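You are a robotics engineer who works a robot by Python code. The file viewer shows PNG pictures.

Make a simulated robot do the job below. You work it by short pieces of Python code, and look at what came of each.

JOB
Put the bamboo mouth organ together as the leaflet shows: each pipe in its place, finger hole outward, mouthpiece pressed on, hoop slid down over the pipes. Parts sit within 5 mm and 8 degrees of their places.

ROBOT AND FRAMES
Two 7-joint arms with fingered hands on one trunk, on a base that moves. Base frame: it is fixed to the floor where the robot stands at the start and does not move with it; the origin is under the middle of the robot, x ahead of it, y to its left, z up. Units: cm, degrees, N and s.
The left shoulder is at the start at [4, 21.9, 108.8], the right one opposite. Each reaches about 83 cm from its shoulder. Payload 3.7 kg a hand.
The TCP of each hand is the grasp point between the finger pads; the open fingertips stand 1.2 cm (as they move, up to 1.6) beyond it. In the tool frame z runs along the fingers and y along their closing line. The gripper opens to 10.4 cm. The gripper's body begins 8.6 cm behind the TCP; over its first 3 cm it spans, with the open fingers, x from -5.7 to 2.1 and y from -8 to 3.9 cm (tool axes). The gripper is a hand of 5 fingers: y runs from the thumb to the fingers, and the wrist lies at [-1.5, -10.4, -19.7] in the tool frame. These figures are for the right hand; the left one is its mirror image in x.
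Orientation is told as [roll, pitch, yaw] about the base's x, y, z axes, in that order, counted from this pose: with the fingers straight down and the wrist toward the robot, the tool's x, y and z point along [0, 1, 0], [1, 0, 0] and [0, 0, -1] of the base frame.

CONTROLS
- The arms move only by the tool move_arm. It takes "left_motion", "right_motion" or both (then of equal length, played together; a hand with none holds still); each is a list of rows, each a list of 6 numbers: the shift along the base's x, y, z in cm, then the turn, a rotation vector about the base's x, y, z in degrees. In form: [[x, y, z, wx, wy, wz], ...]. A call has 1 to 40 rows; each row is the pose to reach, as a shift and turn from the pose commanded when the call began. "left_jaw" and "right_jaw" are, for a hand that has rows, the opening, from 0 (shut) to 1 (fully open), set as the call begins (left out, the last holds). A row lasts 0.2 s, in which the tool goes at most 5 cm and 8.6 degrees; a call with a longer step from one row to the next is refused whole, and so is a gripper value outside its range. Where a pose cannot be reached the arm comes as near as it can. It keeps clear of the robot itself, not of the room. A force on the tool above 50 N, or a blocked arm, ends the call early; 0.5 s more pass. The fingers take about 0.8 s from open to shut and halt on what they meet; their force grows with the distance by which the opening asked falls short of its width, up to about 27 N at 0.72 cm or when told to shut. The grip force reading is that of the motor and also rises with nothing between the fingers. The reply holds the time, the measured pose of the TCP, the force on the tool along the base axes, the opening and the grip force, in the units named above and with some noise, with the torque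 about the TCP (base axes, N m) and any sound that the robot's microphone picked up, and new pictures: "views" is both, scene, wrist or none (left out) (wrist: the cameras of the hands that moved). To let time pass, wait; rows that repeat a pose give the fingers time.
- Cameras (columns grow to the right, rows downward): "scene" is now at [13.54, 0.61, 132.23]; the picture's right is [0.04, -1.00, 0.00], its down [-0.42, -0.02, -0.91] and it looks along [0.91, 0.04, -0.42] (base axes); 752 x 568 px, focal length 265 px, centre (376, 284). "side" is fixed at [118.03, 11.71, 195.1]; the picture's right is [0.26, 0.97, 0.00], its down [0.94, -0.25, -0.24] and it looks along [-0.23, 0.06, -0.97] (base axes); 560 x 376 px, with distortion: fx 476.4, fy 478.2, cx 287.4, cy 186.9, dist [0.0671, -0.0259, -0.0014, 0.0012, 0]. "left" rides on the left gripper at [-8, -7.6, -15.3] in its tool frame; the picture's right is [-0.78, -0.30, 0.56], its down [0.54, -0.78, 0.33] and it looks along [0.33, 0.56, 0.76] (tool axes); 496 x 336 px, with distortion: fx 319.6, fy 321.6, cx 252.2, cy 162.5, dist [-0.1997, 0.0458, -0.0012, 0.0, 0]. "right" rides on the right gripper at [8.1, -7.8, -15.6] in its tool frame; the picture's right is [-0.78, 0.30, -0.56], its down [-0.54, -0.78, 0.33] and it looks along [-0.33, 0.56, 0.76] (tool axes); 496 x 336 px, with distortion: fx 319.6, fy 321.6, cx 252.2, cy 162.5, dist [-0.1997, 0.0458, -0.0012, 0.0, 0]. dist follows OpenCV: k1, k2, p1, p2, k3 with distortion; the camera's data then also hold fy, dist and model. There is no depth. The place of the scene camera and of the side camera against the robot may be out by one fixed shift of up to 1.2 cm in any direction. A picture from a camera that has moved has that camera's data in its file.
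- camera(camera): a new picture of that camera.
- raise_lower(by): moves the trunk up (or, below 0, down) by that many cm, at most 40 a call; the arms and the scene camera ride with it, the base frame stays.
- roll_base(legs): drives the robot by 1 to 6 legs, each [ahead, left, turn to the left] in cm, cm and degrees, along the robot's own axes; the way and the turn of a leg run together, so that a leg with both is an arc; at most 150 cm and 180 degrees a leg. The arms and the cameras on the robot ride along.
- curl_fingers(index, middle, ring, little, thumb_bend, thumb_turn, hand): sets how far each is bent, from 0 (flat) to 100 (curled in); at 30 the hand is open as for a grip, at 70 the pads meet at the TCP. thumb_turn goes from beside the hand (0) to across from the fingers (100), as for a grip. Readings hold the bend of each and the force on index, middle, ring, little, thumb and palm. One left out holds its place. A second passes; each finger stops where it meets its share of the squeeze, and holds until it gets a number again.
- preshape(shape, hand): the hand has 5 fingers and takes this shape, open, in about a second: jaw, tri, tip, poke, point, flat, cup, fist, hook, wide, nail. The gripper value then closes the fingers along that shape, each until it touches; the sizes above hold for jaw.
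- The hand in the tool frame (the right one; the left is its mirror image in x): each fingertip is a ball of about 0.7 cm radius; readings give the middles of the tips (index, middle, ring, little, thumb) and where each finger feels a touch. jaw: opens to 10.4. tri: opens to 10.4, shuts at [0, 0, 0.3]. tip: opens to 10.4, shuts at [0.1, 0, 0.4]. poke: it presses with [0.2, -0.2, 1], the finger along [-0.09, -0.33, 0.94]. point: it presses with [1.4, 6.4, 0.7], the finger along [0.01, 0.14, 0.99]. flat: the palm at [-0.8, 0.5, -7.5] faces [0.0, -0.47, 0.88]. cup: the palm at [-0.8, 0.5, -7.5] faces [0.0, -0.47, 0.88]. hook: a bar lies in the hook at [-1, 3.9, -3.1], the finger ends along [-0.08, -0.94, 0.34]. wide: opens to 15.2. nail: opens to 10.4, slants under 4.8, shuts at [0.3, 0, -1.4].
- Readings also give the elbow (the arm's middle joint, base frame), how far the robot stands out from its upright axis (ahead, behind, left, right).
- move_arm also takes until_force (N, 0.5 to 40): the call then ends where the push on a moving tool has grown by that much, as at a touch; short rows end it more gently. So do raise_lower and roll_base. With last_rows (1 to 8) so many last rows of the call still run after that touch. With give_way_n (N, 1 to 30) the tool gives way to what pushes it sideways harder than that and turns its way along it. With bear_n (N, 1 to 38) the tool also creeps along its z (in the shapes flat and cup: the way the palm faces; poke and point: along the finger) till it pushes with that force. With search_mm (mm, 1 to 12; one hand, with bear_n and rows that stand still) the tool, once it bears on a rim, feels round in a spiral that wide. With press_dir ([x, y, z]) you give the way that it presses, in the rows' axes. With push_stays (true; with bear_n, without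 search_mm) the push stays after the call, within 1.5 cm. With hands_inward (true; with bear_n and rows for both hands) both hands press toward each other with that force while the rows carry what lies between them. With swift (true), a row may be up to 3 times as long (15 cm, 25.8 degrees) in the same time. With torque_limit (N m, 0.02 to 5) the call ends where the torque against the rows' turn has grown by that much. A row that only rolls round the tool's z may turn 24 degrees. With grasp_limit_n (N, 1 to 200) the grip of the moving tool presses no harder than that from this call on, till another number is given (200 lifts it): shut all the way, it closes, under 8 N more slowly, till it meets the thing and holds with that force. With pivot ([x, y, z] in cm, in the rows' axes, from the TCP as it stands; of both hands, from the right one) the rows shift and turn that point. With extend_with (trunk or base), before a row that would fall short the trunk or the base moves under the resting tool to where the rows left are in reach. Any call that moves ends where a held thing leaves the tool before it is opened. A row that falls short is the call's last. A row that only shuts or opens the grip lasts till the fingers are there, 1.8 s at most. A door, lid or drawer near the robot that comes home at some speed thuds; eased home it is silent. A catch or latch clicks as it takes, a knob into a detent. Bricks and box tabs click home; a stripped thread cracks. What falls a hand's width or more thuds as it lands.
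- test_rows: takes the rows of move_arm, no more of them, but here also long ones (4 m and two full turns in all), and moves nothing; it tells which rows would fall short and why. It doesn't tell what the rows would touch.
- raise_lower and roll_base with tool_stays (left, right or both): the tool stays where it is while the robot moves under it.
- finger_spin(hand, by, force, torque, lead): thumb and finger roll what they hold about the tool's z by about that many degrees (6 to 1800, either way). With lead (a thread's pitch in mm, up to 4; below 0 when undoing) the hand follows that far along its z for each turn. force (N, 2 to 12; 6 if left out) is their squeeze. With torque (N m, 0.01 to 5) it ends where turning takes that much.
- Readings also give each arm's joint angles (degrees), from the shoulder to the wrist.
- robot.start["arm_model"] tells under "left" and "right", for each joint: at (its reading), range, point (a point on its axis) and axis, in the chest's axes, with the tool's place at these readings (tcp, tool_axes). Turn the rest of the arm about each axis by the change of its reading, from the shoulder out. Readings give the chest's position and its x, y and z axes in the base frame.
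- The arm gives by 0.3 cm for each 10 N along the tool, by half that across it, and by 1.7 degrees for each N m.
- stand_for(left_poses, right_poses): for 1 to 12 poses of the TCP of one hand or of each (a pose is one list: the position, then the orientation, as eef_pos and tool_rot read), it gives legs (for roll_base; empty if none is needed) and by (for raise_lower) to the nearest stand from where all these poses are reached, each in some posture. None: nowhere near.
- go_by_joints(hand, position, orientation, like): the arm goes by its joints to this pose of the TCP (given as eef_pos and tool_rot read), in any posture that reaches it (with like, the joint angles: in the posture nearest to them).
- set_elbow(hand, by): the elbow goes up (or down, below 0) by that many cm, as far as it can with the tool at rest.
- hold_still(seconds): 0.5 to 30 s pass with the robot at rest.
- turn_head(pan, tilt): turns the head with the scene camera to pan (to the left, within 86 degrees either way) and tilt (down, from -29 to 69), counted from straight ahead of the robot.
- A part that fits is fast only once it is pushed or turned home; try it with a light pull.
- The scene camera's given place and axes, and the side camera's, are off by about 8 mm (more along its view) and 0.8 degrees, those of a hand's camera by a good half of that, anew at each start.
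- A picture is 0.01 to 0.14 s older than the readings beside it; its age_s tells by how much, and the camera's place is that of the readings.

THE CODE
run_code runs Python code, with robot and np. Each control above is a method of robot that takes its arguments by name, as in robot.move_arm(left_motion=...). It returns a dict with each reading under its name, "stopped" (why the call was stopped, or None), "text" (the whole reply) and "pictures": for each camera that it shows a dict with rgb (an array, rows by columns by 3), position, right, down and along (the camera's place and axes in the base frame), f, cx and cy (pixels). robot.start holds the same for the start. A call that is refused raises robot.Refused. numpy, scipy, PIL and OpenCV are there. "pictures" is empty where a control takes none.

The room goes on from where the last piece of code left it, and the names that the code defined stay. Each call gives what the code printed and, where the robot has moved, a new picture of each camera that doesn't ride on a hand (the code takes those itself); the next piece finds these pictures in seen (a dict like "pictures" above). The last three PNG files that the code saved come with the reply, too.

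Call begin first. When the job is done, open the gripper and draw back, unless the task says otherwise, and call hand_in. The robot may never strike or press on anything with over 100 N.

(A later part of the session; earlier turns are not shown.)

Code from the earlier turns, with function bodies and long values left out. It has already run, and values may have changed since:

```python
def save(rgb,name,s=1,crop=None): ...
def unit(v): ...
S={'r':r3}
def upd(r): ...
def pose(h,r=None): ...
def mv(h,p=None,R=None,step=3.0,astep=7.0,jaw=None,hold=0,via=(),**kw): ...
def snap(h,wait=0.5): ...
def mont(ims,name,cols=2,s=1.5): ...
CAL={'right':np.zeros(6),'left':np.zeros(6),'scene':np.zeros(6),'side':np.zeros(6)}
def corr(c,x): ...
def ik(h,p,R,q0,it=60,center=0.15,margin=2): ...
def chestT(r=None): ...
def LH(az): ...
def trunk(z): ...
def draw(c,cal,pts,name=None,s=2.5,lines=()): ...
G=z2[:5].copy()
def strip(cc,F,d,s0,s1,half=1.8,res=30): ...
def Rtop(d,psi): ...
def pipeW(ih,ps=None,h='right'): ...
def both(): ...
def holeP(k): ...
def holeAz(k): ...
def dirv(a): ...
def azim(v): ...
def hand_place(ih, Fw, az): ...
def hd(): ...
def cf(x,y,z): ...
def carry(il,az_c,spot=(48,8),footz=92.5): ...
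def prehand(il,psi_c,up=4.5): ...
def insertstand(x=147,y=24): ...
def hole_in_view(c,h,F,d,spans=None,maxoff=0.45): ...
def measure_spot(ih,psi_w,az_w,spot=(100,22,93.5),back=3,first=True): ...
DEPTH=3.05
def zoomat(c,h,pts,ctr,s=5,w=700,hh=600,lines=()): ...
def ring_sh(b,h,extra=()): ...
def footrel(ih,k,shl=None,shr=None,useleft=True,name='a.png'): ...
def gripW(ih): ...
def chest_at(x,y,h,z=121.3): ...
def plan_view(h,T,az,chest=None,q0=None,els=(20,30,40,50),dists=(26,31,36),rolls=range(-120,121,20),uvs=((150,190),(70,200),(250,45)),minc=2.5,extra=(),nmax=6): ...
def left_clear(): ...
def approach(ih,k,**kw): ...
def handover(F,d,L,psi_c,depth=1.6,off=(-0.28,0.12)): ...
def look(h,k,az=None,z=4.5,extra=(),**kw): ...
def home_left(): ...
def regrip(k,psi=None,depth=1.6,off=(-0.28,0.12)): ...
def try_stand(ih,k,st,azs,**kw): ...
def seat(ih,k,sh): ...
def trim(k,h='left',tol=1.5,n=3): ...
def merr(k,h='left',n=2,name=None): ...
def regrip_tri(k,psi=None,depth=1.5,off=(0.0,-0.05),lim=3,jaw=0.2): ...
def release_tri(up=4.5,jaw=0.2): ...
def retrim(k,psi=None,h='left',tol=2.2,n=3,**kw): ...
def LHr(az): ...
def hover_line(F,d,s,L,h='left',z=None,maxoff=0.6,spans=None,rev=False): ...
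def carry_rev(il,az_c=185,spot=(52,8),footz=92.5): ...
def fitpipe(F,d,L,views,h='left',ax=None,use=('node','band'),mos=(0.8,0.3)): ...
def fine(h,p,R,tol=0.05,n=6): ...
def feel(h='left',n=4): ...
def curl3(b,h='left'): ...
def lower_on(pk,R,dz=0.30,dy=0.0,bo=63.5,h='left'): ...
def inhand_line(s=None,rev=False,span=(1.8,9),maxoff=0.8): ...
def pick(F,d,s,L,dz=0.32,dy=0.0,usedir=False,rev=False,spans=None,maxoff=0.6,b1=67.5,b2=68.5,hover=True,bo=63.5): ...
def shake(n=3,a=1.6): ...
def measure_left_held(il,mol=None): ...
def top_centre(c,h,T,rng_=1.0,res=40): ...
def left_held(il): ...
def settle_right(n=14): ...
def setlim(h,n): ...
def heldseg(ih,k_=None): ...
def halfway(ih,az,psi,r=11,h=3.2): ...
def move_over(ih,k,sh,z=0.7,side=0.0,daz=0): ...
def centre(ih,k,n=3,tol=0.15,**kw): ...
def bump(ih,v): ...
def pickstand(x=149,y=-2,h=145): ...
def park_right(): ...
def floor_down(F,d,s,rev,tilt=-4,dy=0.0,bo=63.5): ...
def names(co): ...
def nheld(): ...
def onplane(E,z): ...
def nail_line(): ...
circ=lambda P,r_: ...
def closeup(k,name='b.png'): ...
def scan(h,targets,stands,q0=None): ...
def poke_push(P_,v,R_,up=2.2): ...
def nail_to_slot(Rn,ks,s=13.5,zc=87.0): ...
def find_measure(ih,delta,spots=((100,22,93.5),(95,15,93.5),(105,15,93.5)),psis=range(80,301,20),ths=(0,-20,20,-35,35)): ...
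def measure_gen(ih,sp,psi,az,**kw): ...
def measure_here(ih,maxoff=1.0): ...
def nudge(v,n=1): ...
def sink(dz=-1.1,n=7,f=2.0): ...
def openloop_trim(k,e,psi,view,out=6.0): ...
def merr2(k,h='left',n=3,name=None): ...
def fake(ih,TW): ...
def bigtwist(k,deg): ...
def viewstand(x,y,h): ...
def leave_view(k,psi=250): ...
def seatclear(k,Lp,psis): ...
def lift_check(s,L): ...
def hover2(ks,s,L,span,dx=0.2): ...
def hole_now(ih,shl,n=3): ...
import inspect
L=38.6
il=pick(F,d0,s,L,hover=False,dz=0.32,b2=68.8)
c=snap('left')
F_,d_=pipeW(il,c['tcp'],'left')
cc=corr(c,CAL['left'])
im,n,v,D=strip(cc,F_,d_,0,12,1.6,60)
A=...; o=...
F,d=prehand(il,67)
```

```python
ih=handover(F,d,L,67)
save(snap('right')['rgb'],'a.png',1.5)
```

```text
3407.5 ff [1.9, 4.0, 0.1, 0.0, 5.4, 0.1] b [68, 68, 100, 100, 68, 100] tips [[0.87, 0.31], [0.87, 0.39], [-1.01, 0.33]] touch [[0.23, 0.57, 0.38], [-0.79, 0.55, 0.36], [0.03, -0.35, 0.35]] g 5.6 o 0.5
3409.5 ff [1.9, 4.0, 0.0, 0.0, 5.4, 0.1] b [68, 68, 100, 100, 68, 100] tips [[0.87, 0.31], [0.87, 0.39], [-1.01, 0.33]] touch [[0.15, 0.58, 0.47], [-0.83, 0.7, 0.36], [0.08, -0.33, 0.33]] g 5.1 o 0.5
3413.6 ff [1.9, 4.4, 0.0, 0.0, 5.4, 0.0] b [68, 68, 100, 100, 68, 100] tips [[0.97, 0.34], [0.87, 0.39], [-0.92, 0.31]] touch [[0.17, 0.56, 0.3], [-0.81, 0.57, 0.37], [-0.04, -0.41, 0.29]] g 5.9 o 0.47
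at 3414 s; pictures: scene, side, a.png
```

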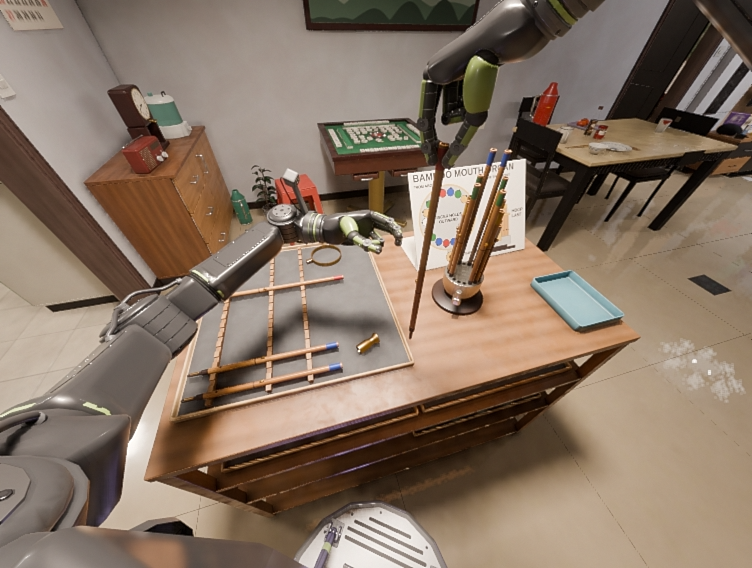

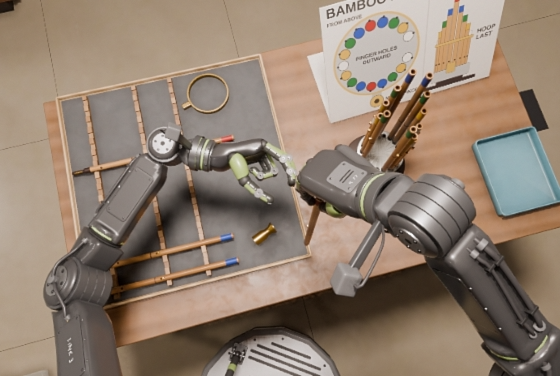

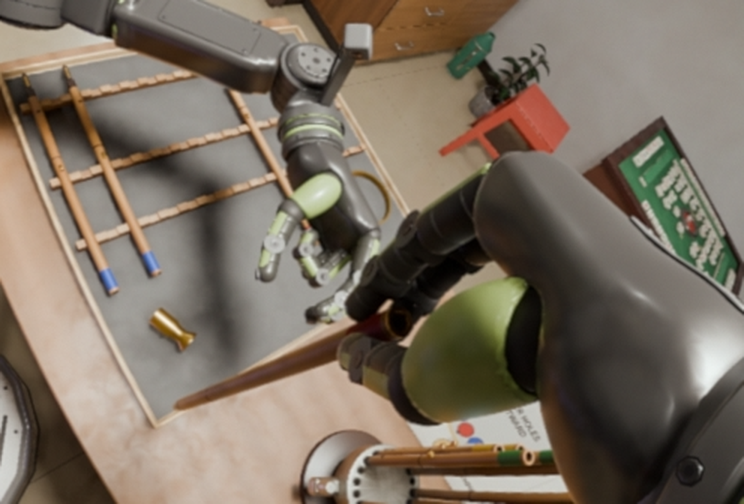

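```python
insertstand(147,24);trunk(123.2)
ih=measure_spot(ih,250,240,spot=(100,22,91))
print({a:np.round(ih[a],2) for a in ('F','d','u','tl')})
```

```text
[ 146.58   24.53 -179.7 ]
3419.3 ff [1.8, 4.4, 0.0, 0.0, 5.2, 0.0] b [68, 68, 100, 100, 68, 100] tips [[0.97, 0.34], [0.87, 0.39], [-0.92, 0.31]] touch [[0.2, 0.61, 0.48], [-0.72, 0.56, 0.42], [0.03, -0.31, 0.27]] g 5.9 o 0.46
path clearance 2.9 margin 22
F [ 0.04 -0.87 37.53] d [  -0.3    3.1 -100. ] tl [-0.04  0.18 -0.02] res [-0.7  0.7 -0.1  0.1  0.5 -0.4 -0.3 -1.4 -1. ] LM [(14.3, -0.04), (4.3, 0.04), (14.3, 0.06)]
F [-0.18 -1.26 37.61] d [ -0.5   4.1 -99.9] tl [ 0.    0.1  -0.03] res [-0.7  0.7 -0.1  0.1  0.3 -0.2 -0.3 -2.8 -0.9] LM [(14.3, -0.03), (4.3, 0.0), (14.3, 0.04)]
hole az 237.5 th -17 s 6.94 c 0.91 delta -12.5
{'F': array([-0.18, -1.26, 37.61]), 'd': array([-0.01,  0.04, -1.  ]), 'u': array([-0.22,  0.98,  0.04]), 'tl': array([ 0.  ,  0.1 , -0.03])}
at 3428 s; pictures: scene, side, a.png
```

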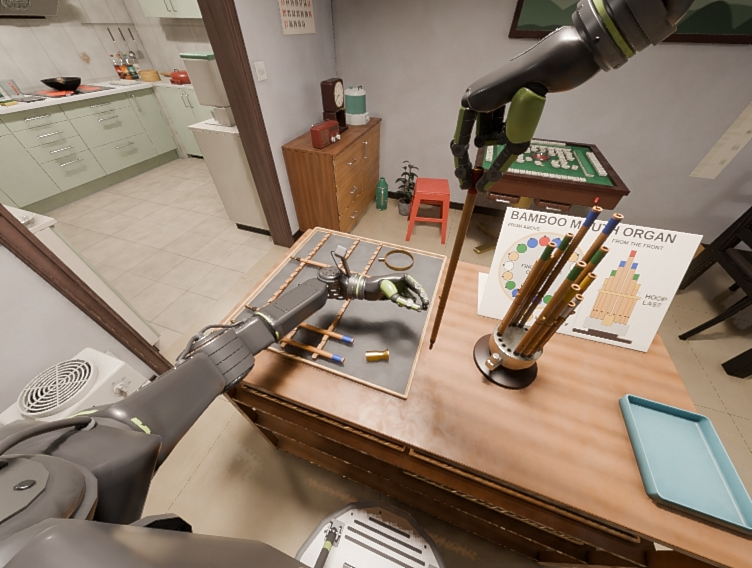

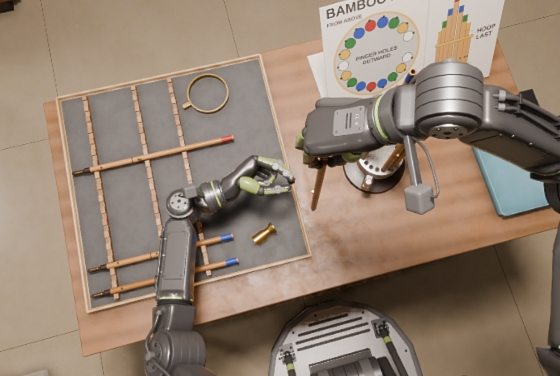

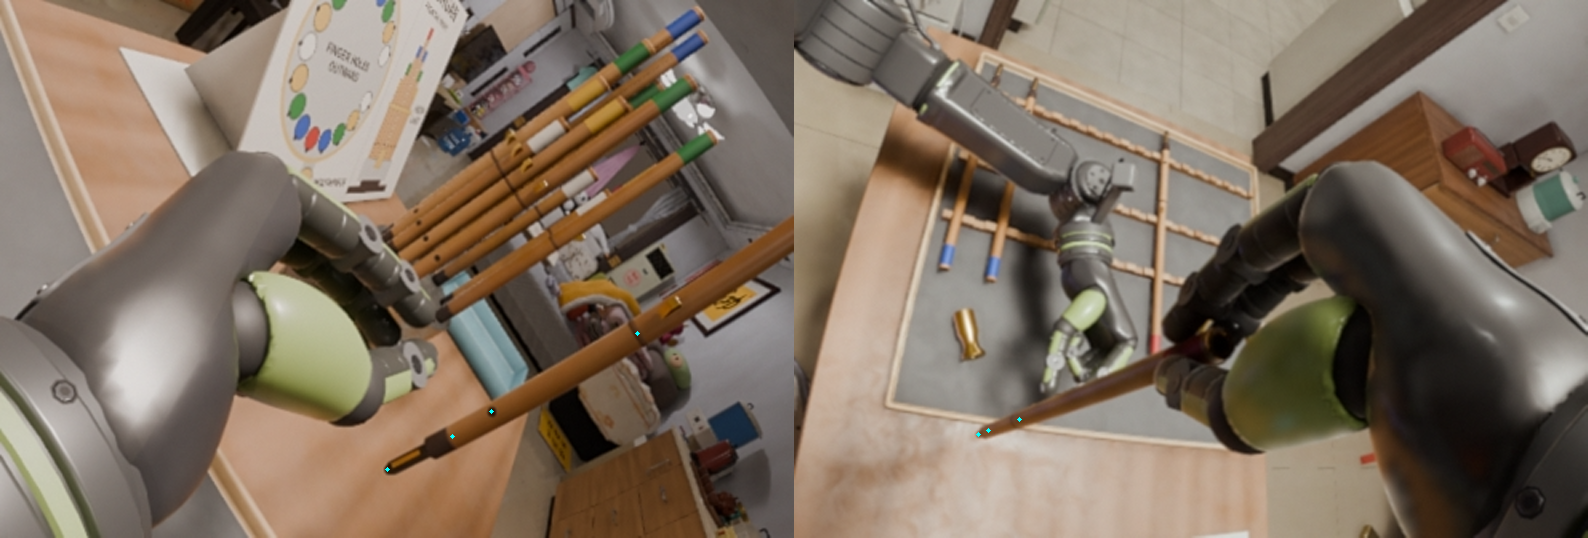

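```python
k=5;ih['ureal']=ih['u'].copy();TW=15;ih=fake(ih,TW)
left_clear()
approach(ih,k,r_trav=8.5,h_trav=2.5,r_end=3.2,h_end=1.5)
print(pipeW(ih)[0]-holeP(k),azim(pose('right')[1][:,1]),S['r']['right_joint angles'])
ex=heldseg(ih,k)
for az in (325,330,335):
    o_=plan_view('left',holeP(k)+[0,0,2.5],az,extra=ex,nmax=4,els=(20,30,40),dists=(26,30,34),rolls=list(range(-120,121,20)),uvs=((150,190),(70,200),(250,45),(330,60)))
    print(az,[(x['el'],x['dist'],x['uv'],x['roll'],int(x['mg']),round(float(x['c']),1)) for x in o_])
```

```text
seat clearance {'pipes': 2.4, 'chest': 30.1, 'leaflet': 28.1, 'table': 40.4}
path 7.4 16.176446622274867 every row is in reach
3438.6 ff [1.9, 4.4, 0.0, 0.1, 5.2, 0.0] b [68, 68, 100, 100, 68, 100] tips [[0.86, 0.38], [0.87, 0.39], [-0.92, 0.31]] touch [[0.23, 0.56, 0.39], [-0.79, 0.65, 0.43], [0.03, -0.29, 0.35]] g 5.6 o 0.45
[-2.82  1.29  1.44] 150.1 [117.3, 22.0, -84.2, 61.8, 67.5, -100.4, 62.4]
325 [(20, 26, (70, 200), -20, 25, 3.0), (20, 26, (70, 200), 0, 19, 3.2), (30, 26, (70, 200), 0, 31, 2.7), (30, 26, (70, 200), -20, 25, 3.8)]
330 [(20, 26, (70, 200), -20, 24, 2.7), (20, 26, (70, 200), 0, 15, 2.8), (30, 26, (70, 200), -20, 22, 3.6), (40, 26, (70, 200), -20, 32, 4.3)]
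335 [(20, 26, (70, 200), 0, 21, 2.5), (40, 26, (70, 200), -20, 30, 3.8), (30, 26, (70, 200), -20, 6, 3.4), (20, 30, (70, 200), -20, 24, 4.8)]
at 3439 s; pictures: scene, side
```

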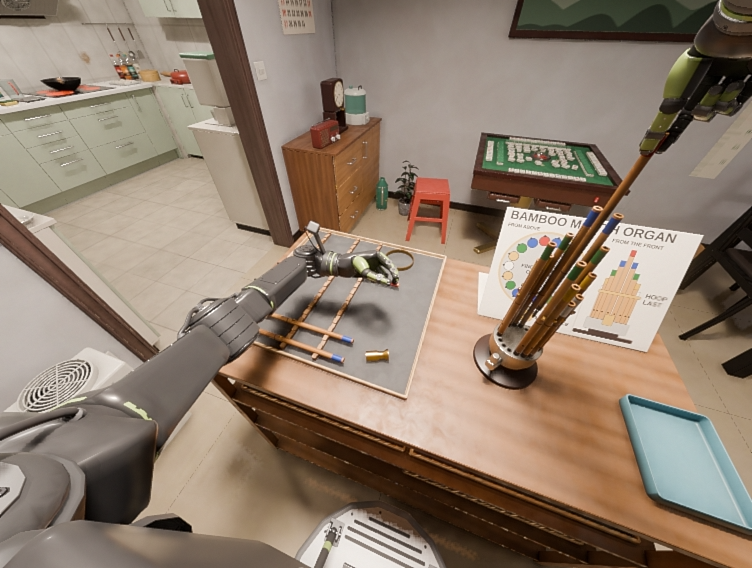

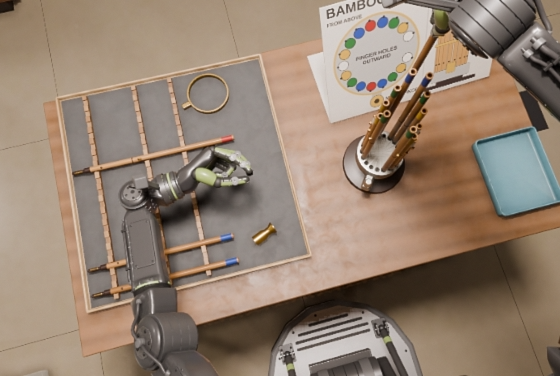

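```python
x=look('left',k,332.6,z=2.5,extra=ex,els=(30,),dists=(26,28,30),rolls=(-20,-10,0),uvs=((70,200),(100,220)))
a,b=both()
F,d=pipeW(ih,b['tcp'])
ls=[[holeP(j)+[0,0,z_] for z_ in range(0,31,3)] for j in (4,5,6)]
pts=[F+s_*d for s_ in (0,3.05,4.3,14.3,25,30)]
mont([draw(a,CAL['left'],pts,None,1.8,lines=ls),draw(b,CAL['right'],pts,None,1.8,lines=ls)],'a.png',2,1)
```

```text
path clearance 3.5 margin 28
look left 5 332.6 30 26 (70, 200) -10 [34.4, 9.4, -51.5, 99.1, -20.7, -47.0, 57.6]
at 3444 s; pictures: scene, side, a.png
```

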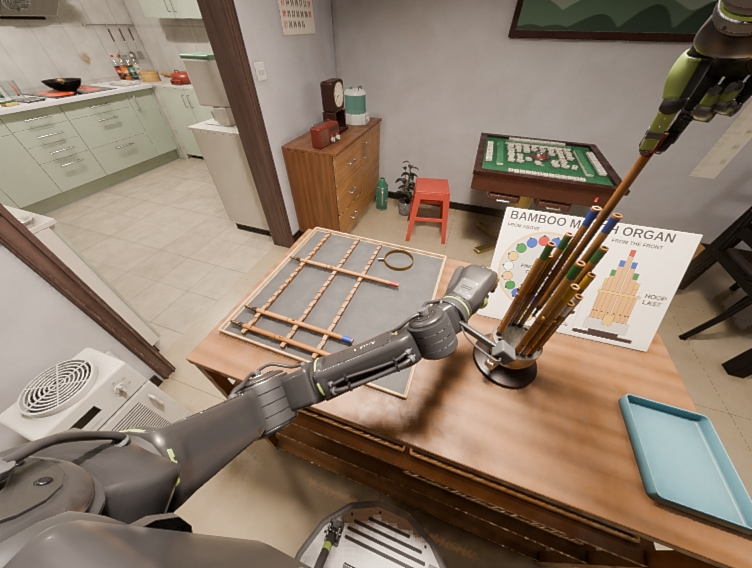

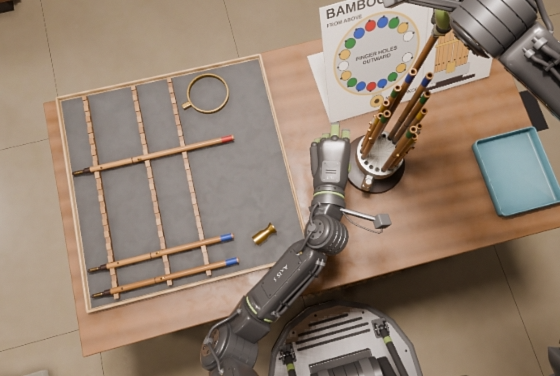

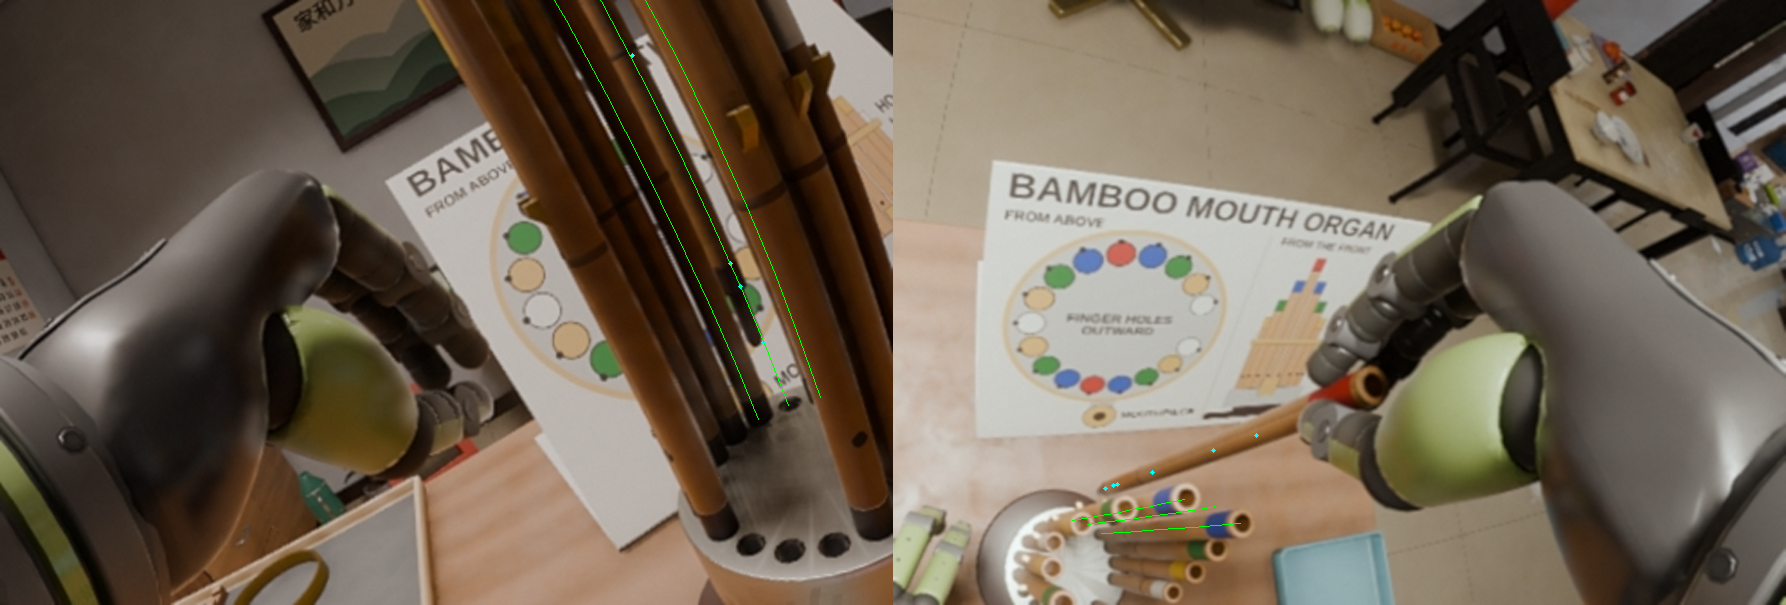

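```python
ih2,rel,sh=footrel(ih,k)
a=S['a'];ca=corr(a,CAL['left']);shl,_=ring_sh(a,'left')
im,n,v,D=strip(ca,holeP(5)+shl+3.2*dirv(holeAz(5)),np.array([0,0,1.]),-3,21,3,50);im=im.copy()
im[150,::6]=(0,255,0)
im2,n,v,D=strip(ca,holeP(5)+shl,np.array([0,0,1.]),-3,21,3,50);im2=im2.copy()
for o_ in (-1.395,0,1.395): im2[int(150+o_*50),::6]=(0,255,0)
save(np.clip(np.vstack([im,im2]).astype(float)*1.8,0,255).astype(np.uint8),'b.png',1.0);print(n,v)
```

```text
rel [-2.96  1.19  1.52] moved [ 0.14 -0.49] shl [-0.07 -0.06] 3 shr [ 0.15 -0.2 ] 1 peg 0.35 sc 13.8 lean [0.02 1.08]
[-0.45 -0.89  0.  ] [-0.89  0.45  0.  ]
at 3445 s; pictures: scene, side, a.png, b.png
```

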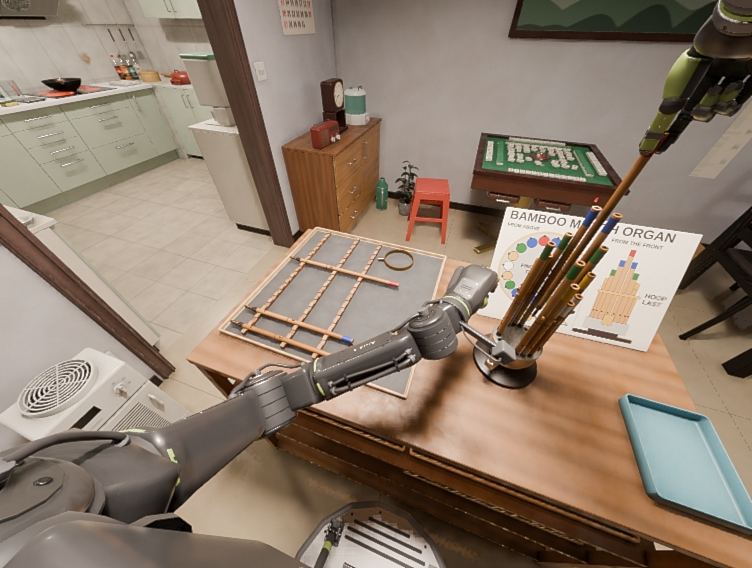

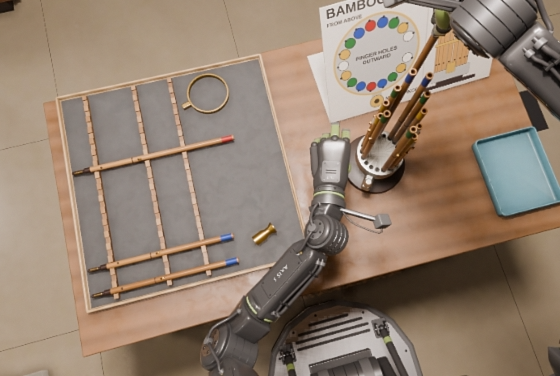

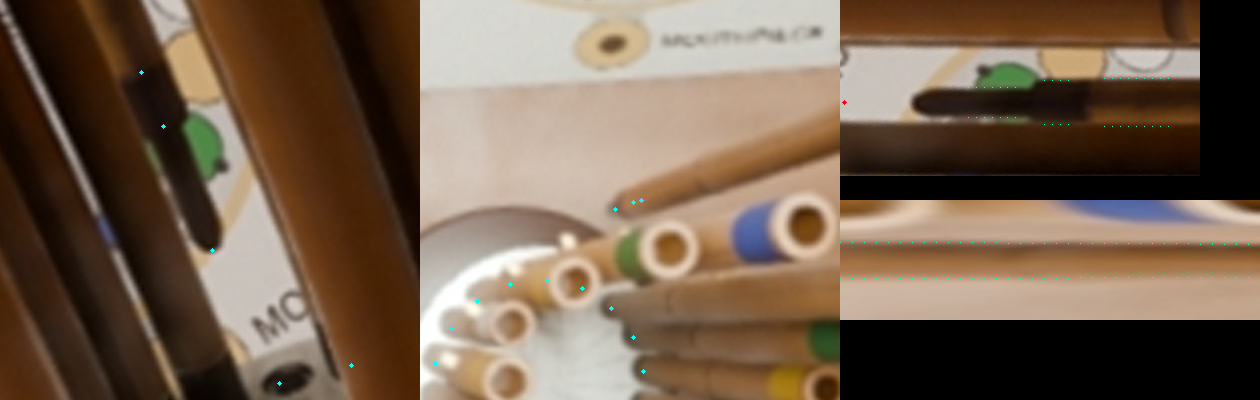

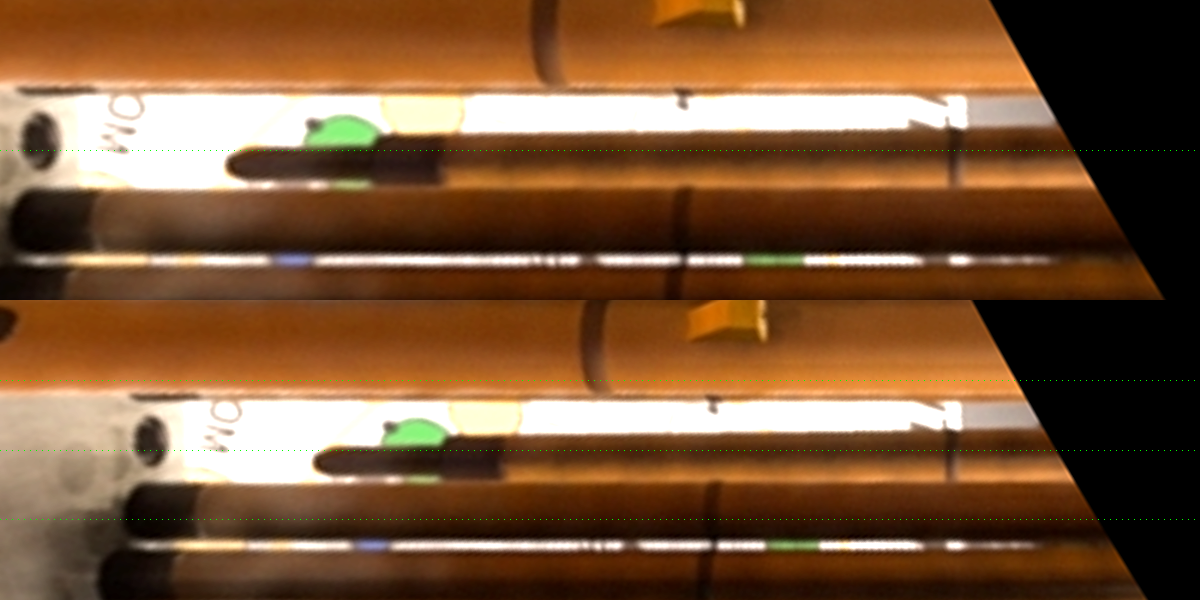

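```python
tn=dirv(holeAz(5)+90);print(tn)
ih=bump(ih2,0.12*tn)
def radial(r_,z_,side=0.0,step=0.3):
    p,R=hand_place(ih,holeP(k)+r_*dirv(holeAz(k))+side*dirv(holeAz(k)+90)+[0,0,z_],holeAz(k))
    r=mv('right',p,R,step=step,astep=1,until_force=2.0,hold=1)
    if r['stopped']: raise RuntimeError('touch')
    print(fine('right',p,R),pipeW(ih)[0]-holeP(k),S['r']['right_finger forces'])
def radview(r_,gain=1.8):
    a,b=both();S['a']=a;S['b']=b;ca=corr(a,CAL['left'])
    im,n,v,D=strip(ca,holeP(k)+r_*dirv(holeAz(k)),np.array([0,0,1.]),-3,21,2.6,55);im=im.copy()
    for o_ in (-1.395,0,1.395): im[int(2.6*55+o_*55),::6]=(0,255,0)
    im=np.clip(im.astype(float)*gain,0,255).astype(np.uint8)
    circ=lambda P,r_:[P+r_*dirv(t) for t in range(0,361,15)]
    F,d=pipeW(ih,b['tcp']);zt=33.3-DEPTH
    A=zoomat(b,'right',[],holeP(k)+[0,0,zt],s=5,w=660,hh=440,lines=[circ(holeP(j)+[0,0,zt],0.6) for j in (k-1,k+1)]+[circ(F+d*(G[2]+zt-F[2])/d[2],0.6)])
    B=zoomat(b,'right',[],holeP(k)+[0,0,1],s=10,w=660,hh=440,lines=[circ(holeP(j),0.42) for j in (k-1,k,k+1)]+[circ(F,0.35)])
    save(np.vstack([im,np.hstack([A,B])]),'b.png',1.0)
radial(2.0,1.0);radview(2.0)
```

```text
[-0.46 -0.89  0.  ]
[-0.23 -0.12 -0.07] [-1.96  0.97  0.94] [2.0, 4.5, 0.0, 0.0, 5.2, 0.1]
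at 3451 s; pictures: scene, side, b.png
```

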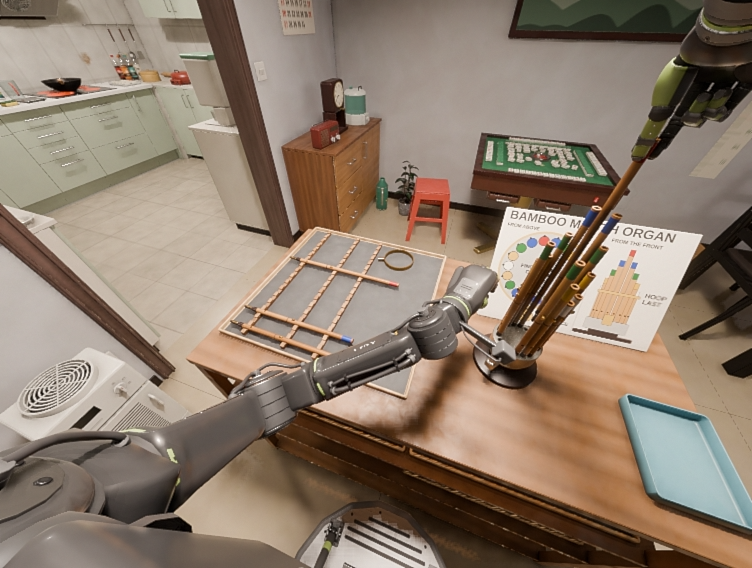

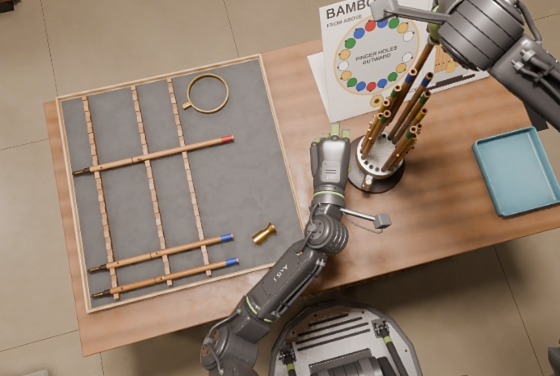

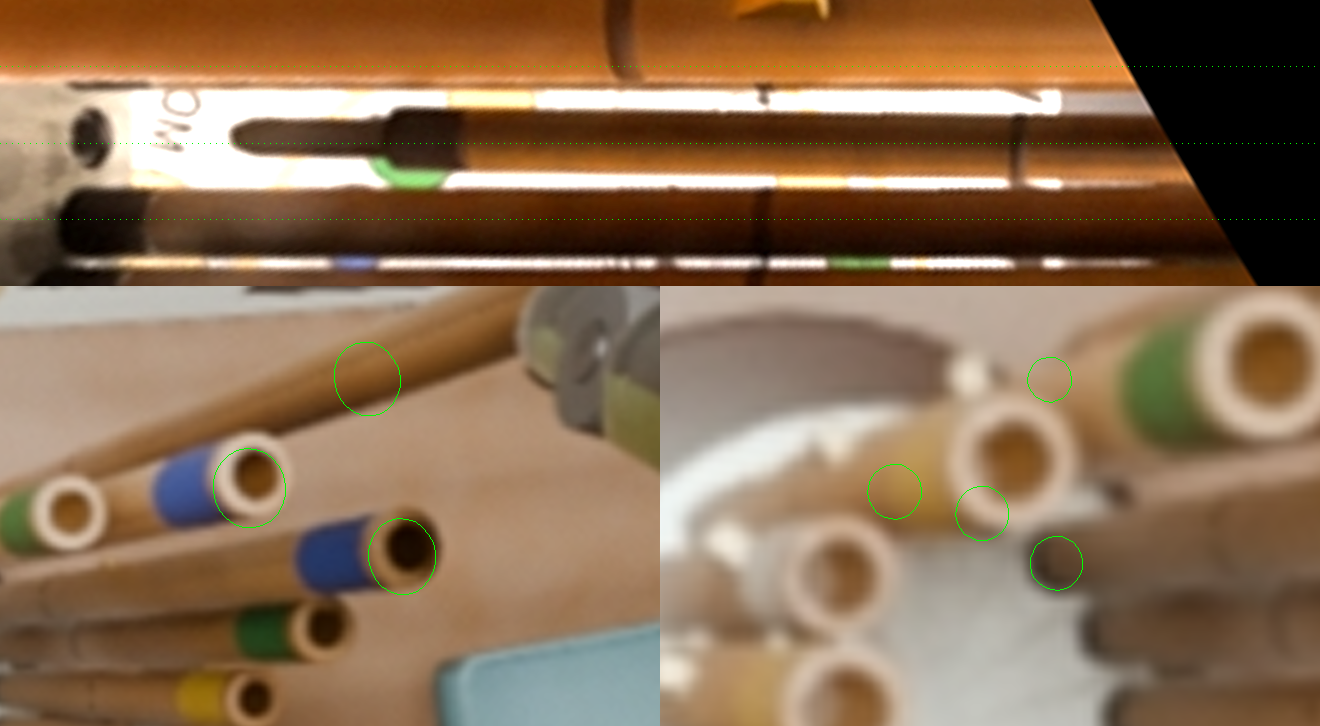

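```python
def shift2(top,foot,n=4,f=2.0):
    F,d=pipeW(ih);g=gripW(ih);top=np.array(top,float);foot=np.array(foot,float)
    d2=unit(g+top-F-foot);w=np.degrees(np.cross(d,d2))
    rows=[[float(x) for x in np.r_[top,w]*(i+1)/n] for i in range(n)];rows.append(rows[-1])
    r=upd(robot.move_arm(right_motion=rows,until_force=f))
    F2,_=pipeW(ih);print(r['stopped'],'foot',F2-F,'top',gripW(ih)-g,'rel',F2-holeP(k),r['right_finger forces'])
rad=dirv(holeAz(5))
shift2(-0.33*tn-0.9*rad,-0.9*rad);radview(1.2)
```

```text
None foot [ 0.84 -0.67 -0.02] top [ 1.04 -0.18 -0.03] rel [-1.13  0.33  0.89] [2.0, 4.4, 0.0, 0.0, 5.2, 0.1]
at 3452 s; pictures: scene, side, b.png
```

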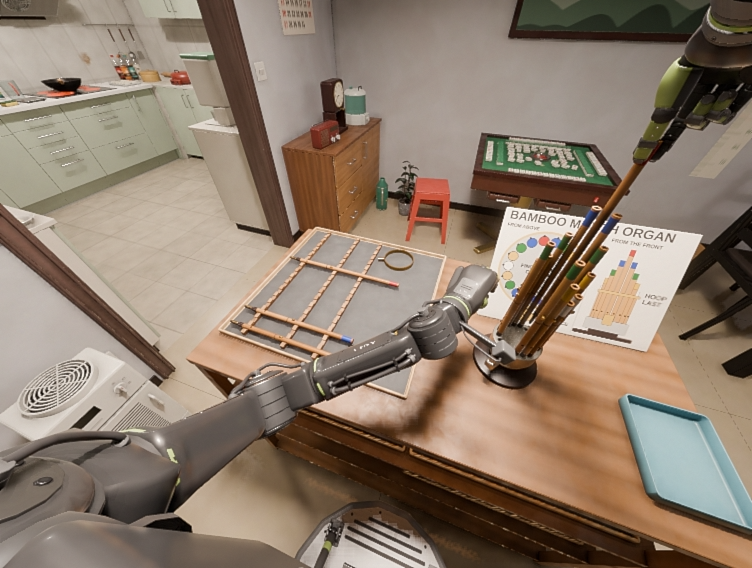

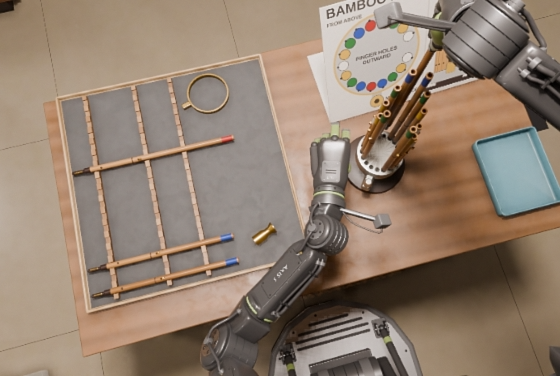

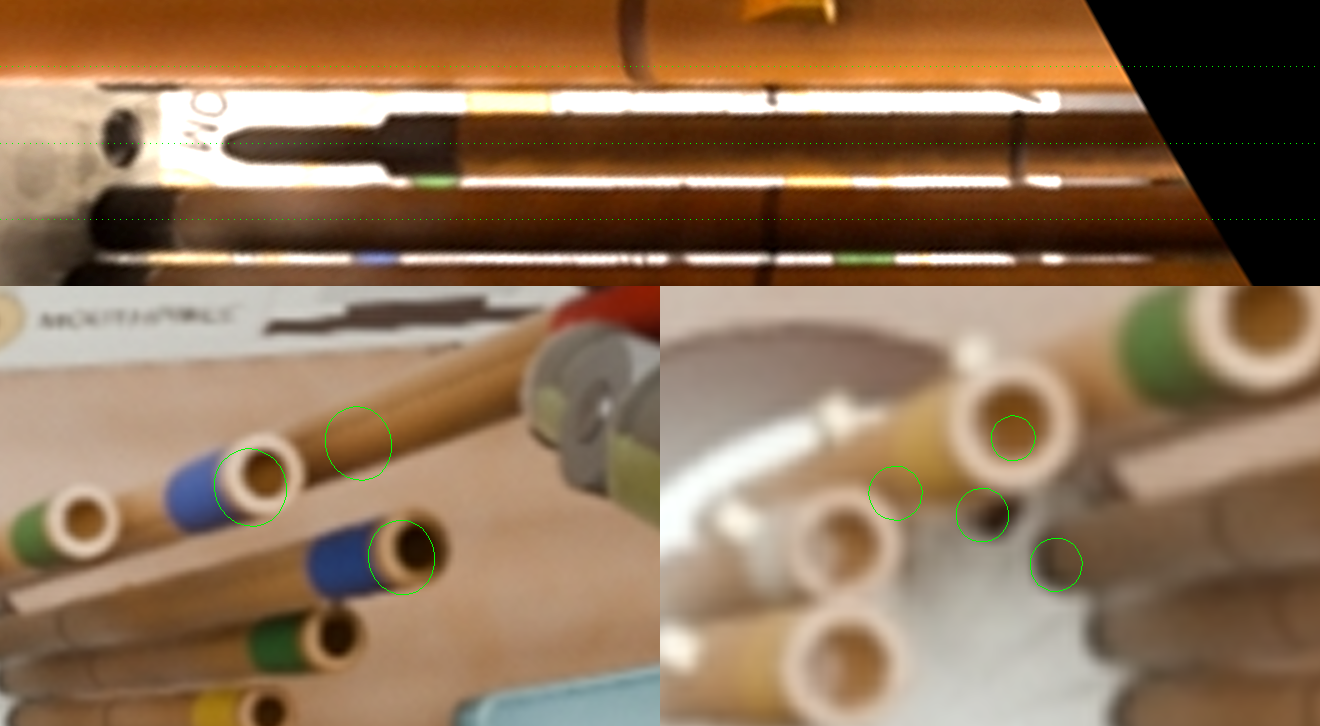

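```python
shift2(-0.17*tn-0.85*rad+[0,0,-0.3],-0.17*tn-0.9*rad+[0,0,-0.3],n=6);radview(0.0)
```

```text
None foot [ 1.   -0.13 -0.27] top [ 1.   -0.13 -0.27] rel [-0.12  0.25  0.59] [2.0, 4.4, 0.0, 0.0, 5.2, 0.1]
at 3454 s; pictures: scene, side, b.png
```

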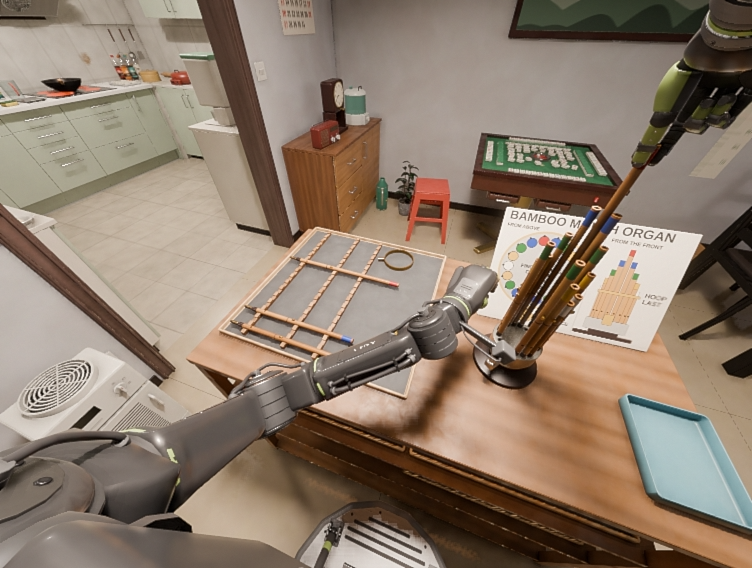

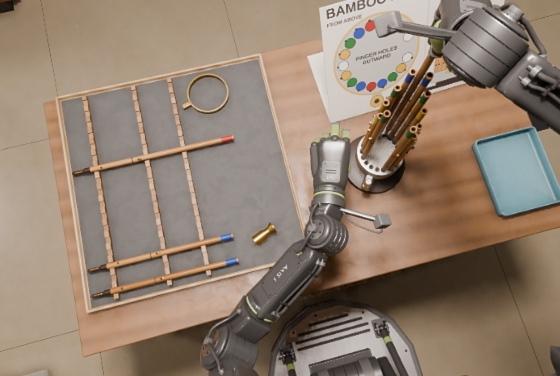

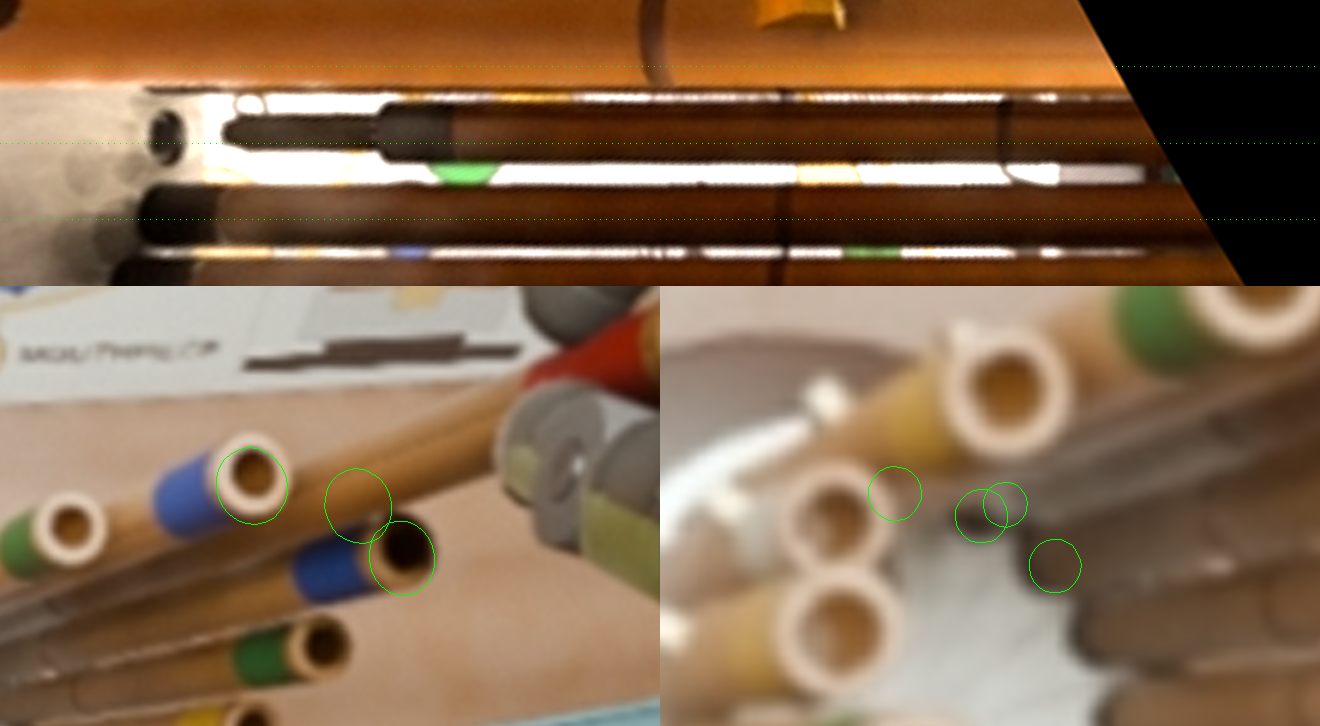

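```python
shift2(0.12*tn-0.1*rad+[0,0,-0.2],0.10*tn-0.28*rad+[0,0,-0.2],n=4);radview(0.0);closeup(5,'a.png')
```

```text
None foot [-0.03 -0.33 -0.24] top [-0.03 -0.33 -0.24] rel [-0.15 -0.08  0.38] [2.0, 4.5, 0.1, 0.1, 5.3, 0.0]
at 3457 s; pictures: scene, side, b.png, a.png
```

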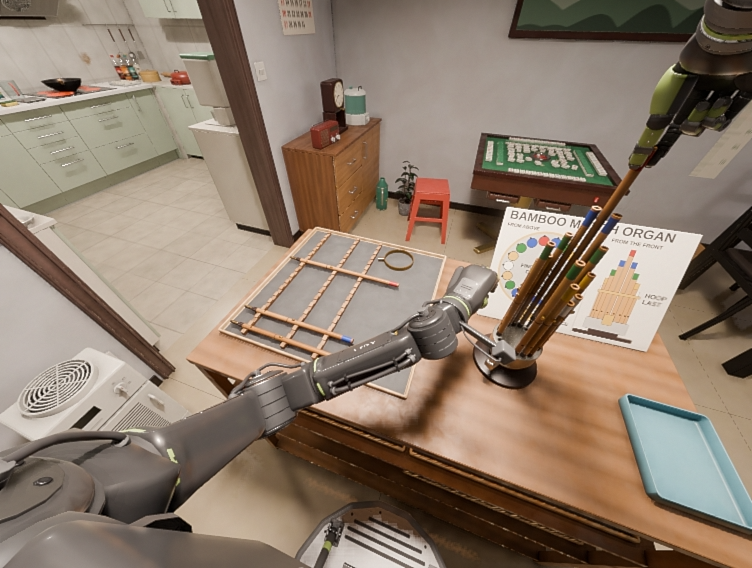

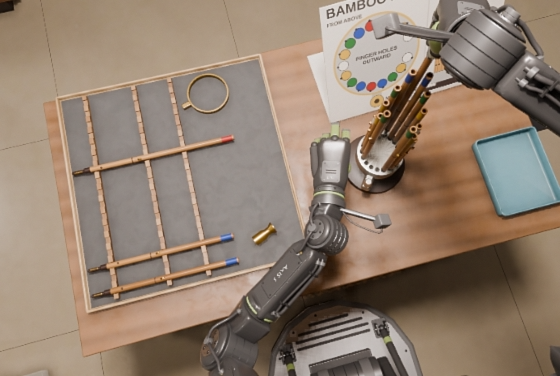

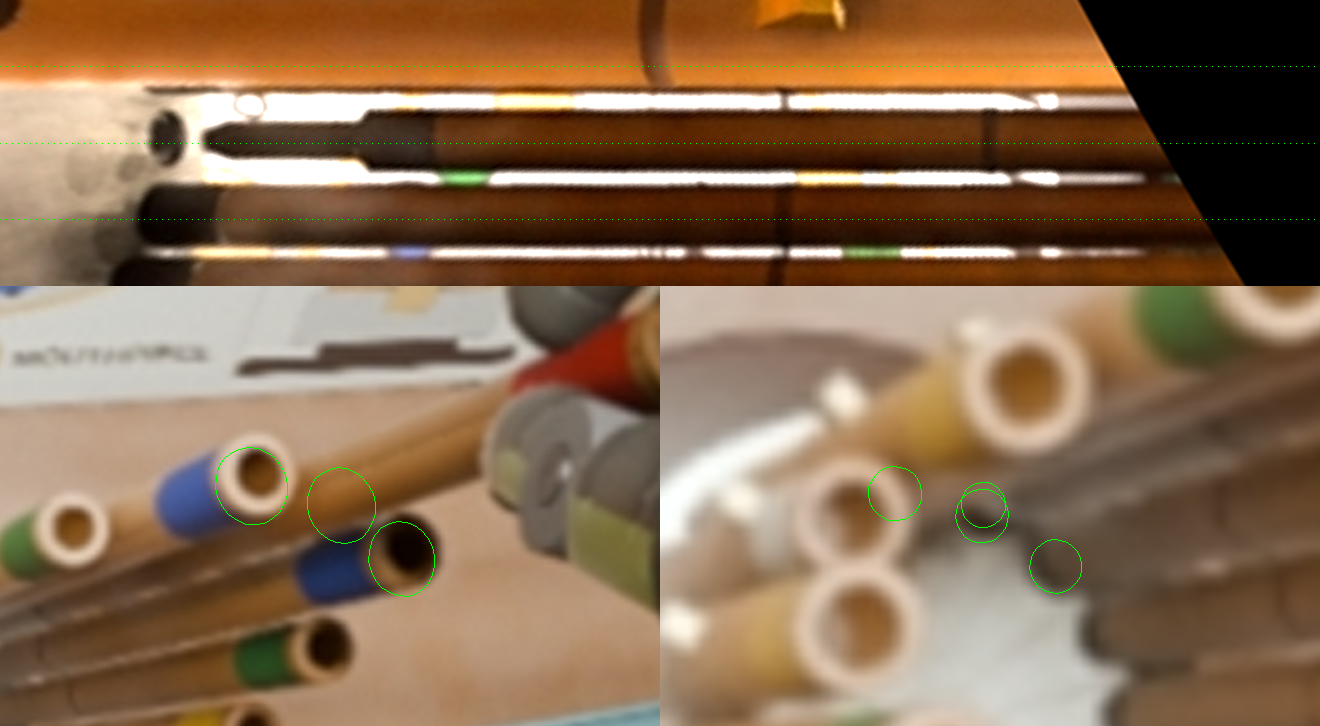

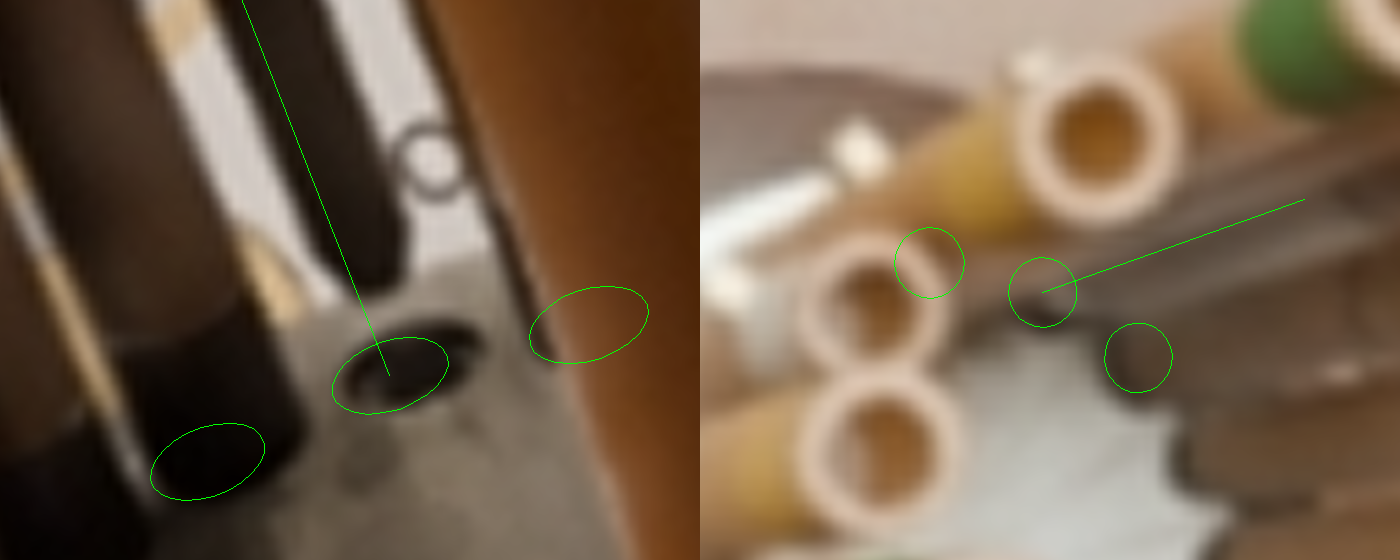

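```python
nudge(-0.05*tn-0.06*rad+[0,0,-0.45]);radview(0.0);closeup(5,'a.png')
```

```text
None [-0.21  0.05  0.07]
at 3459 s; pictures: scene, side, b.png, a.png
```

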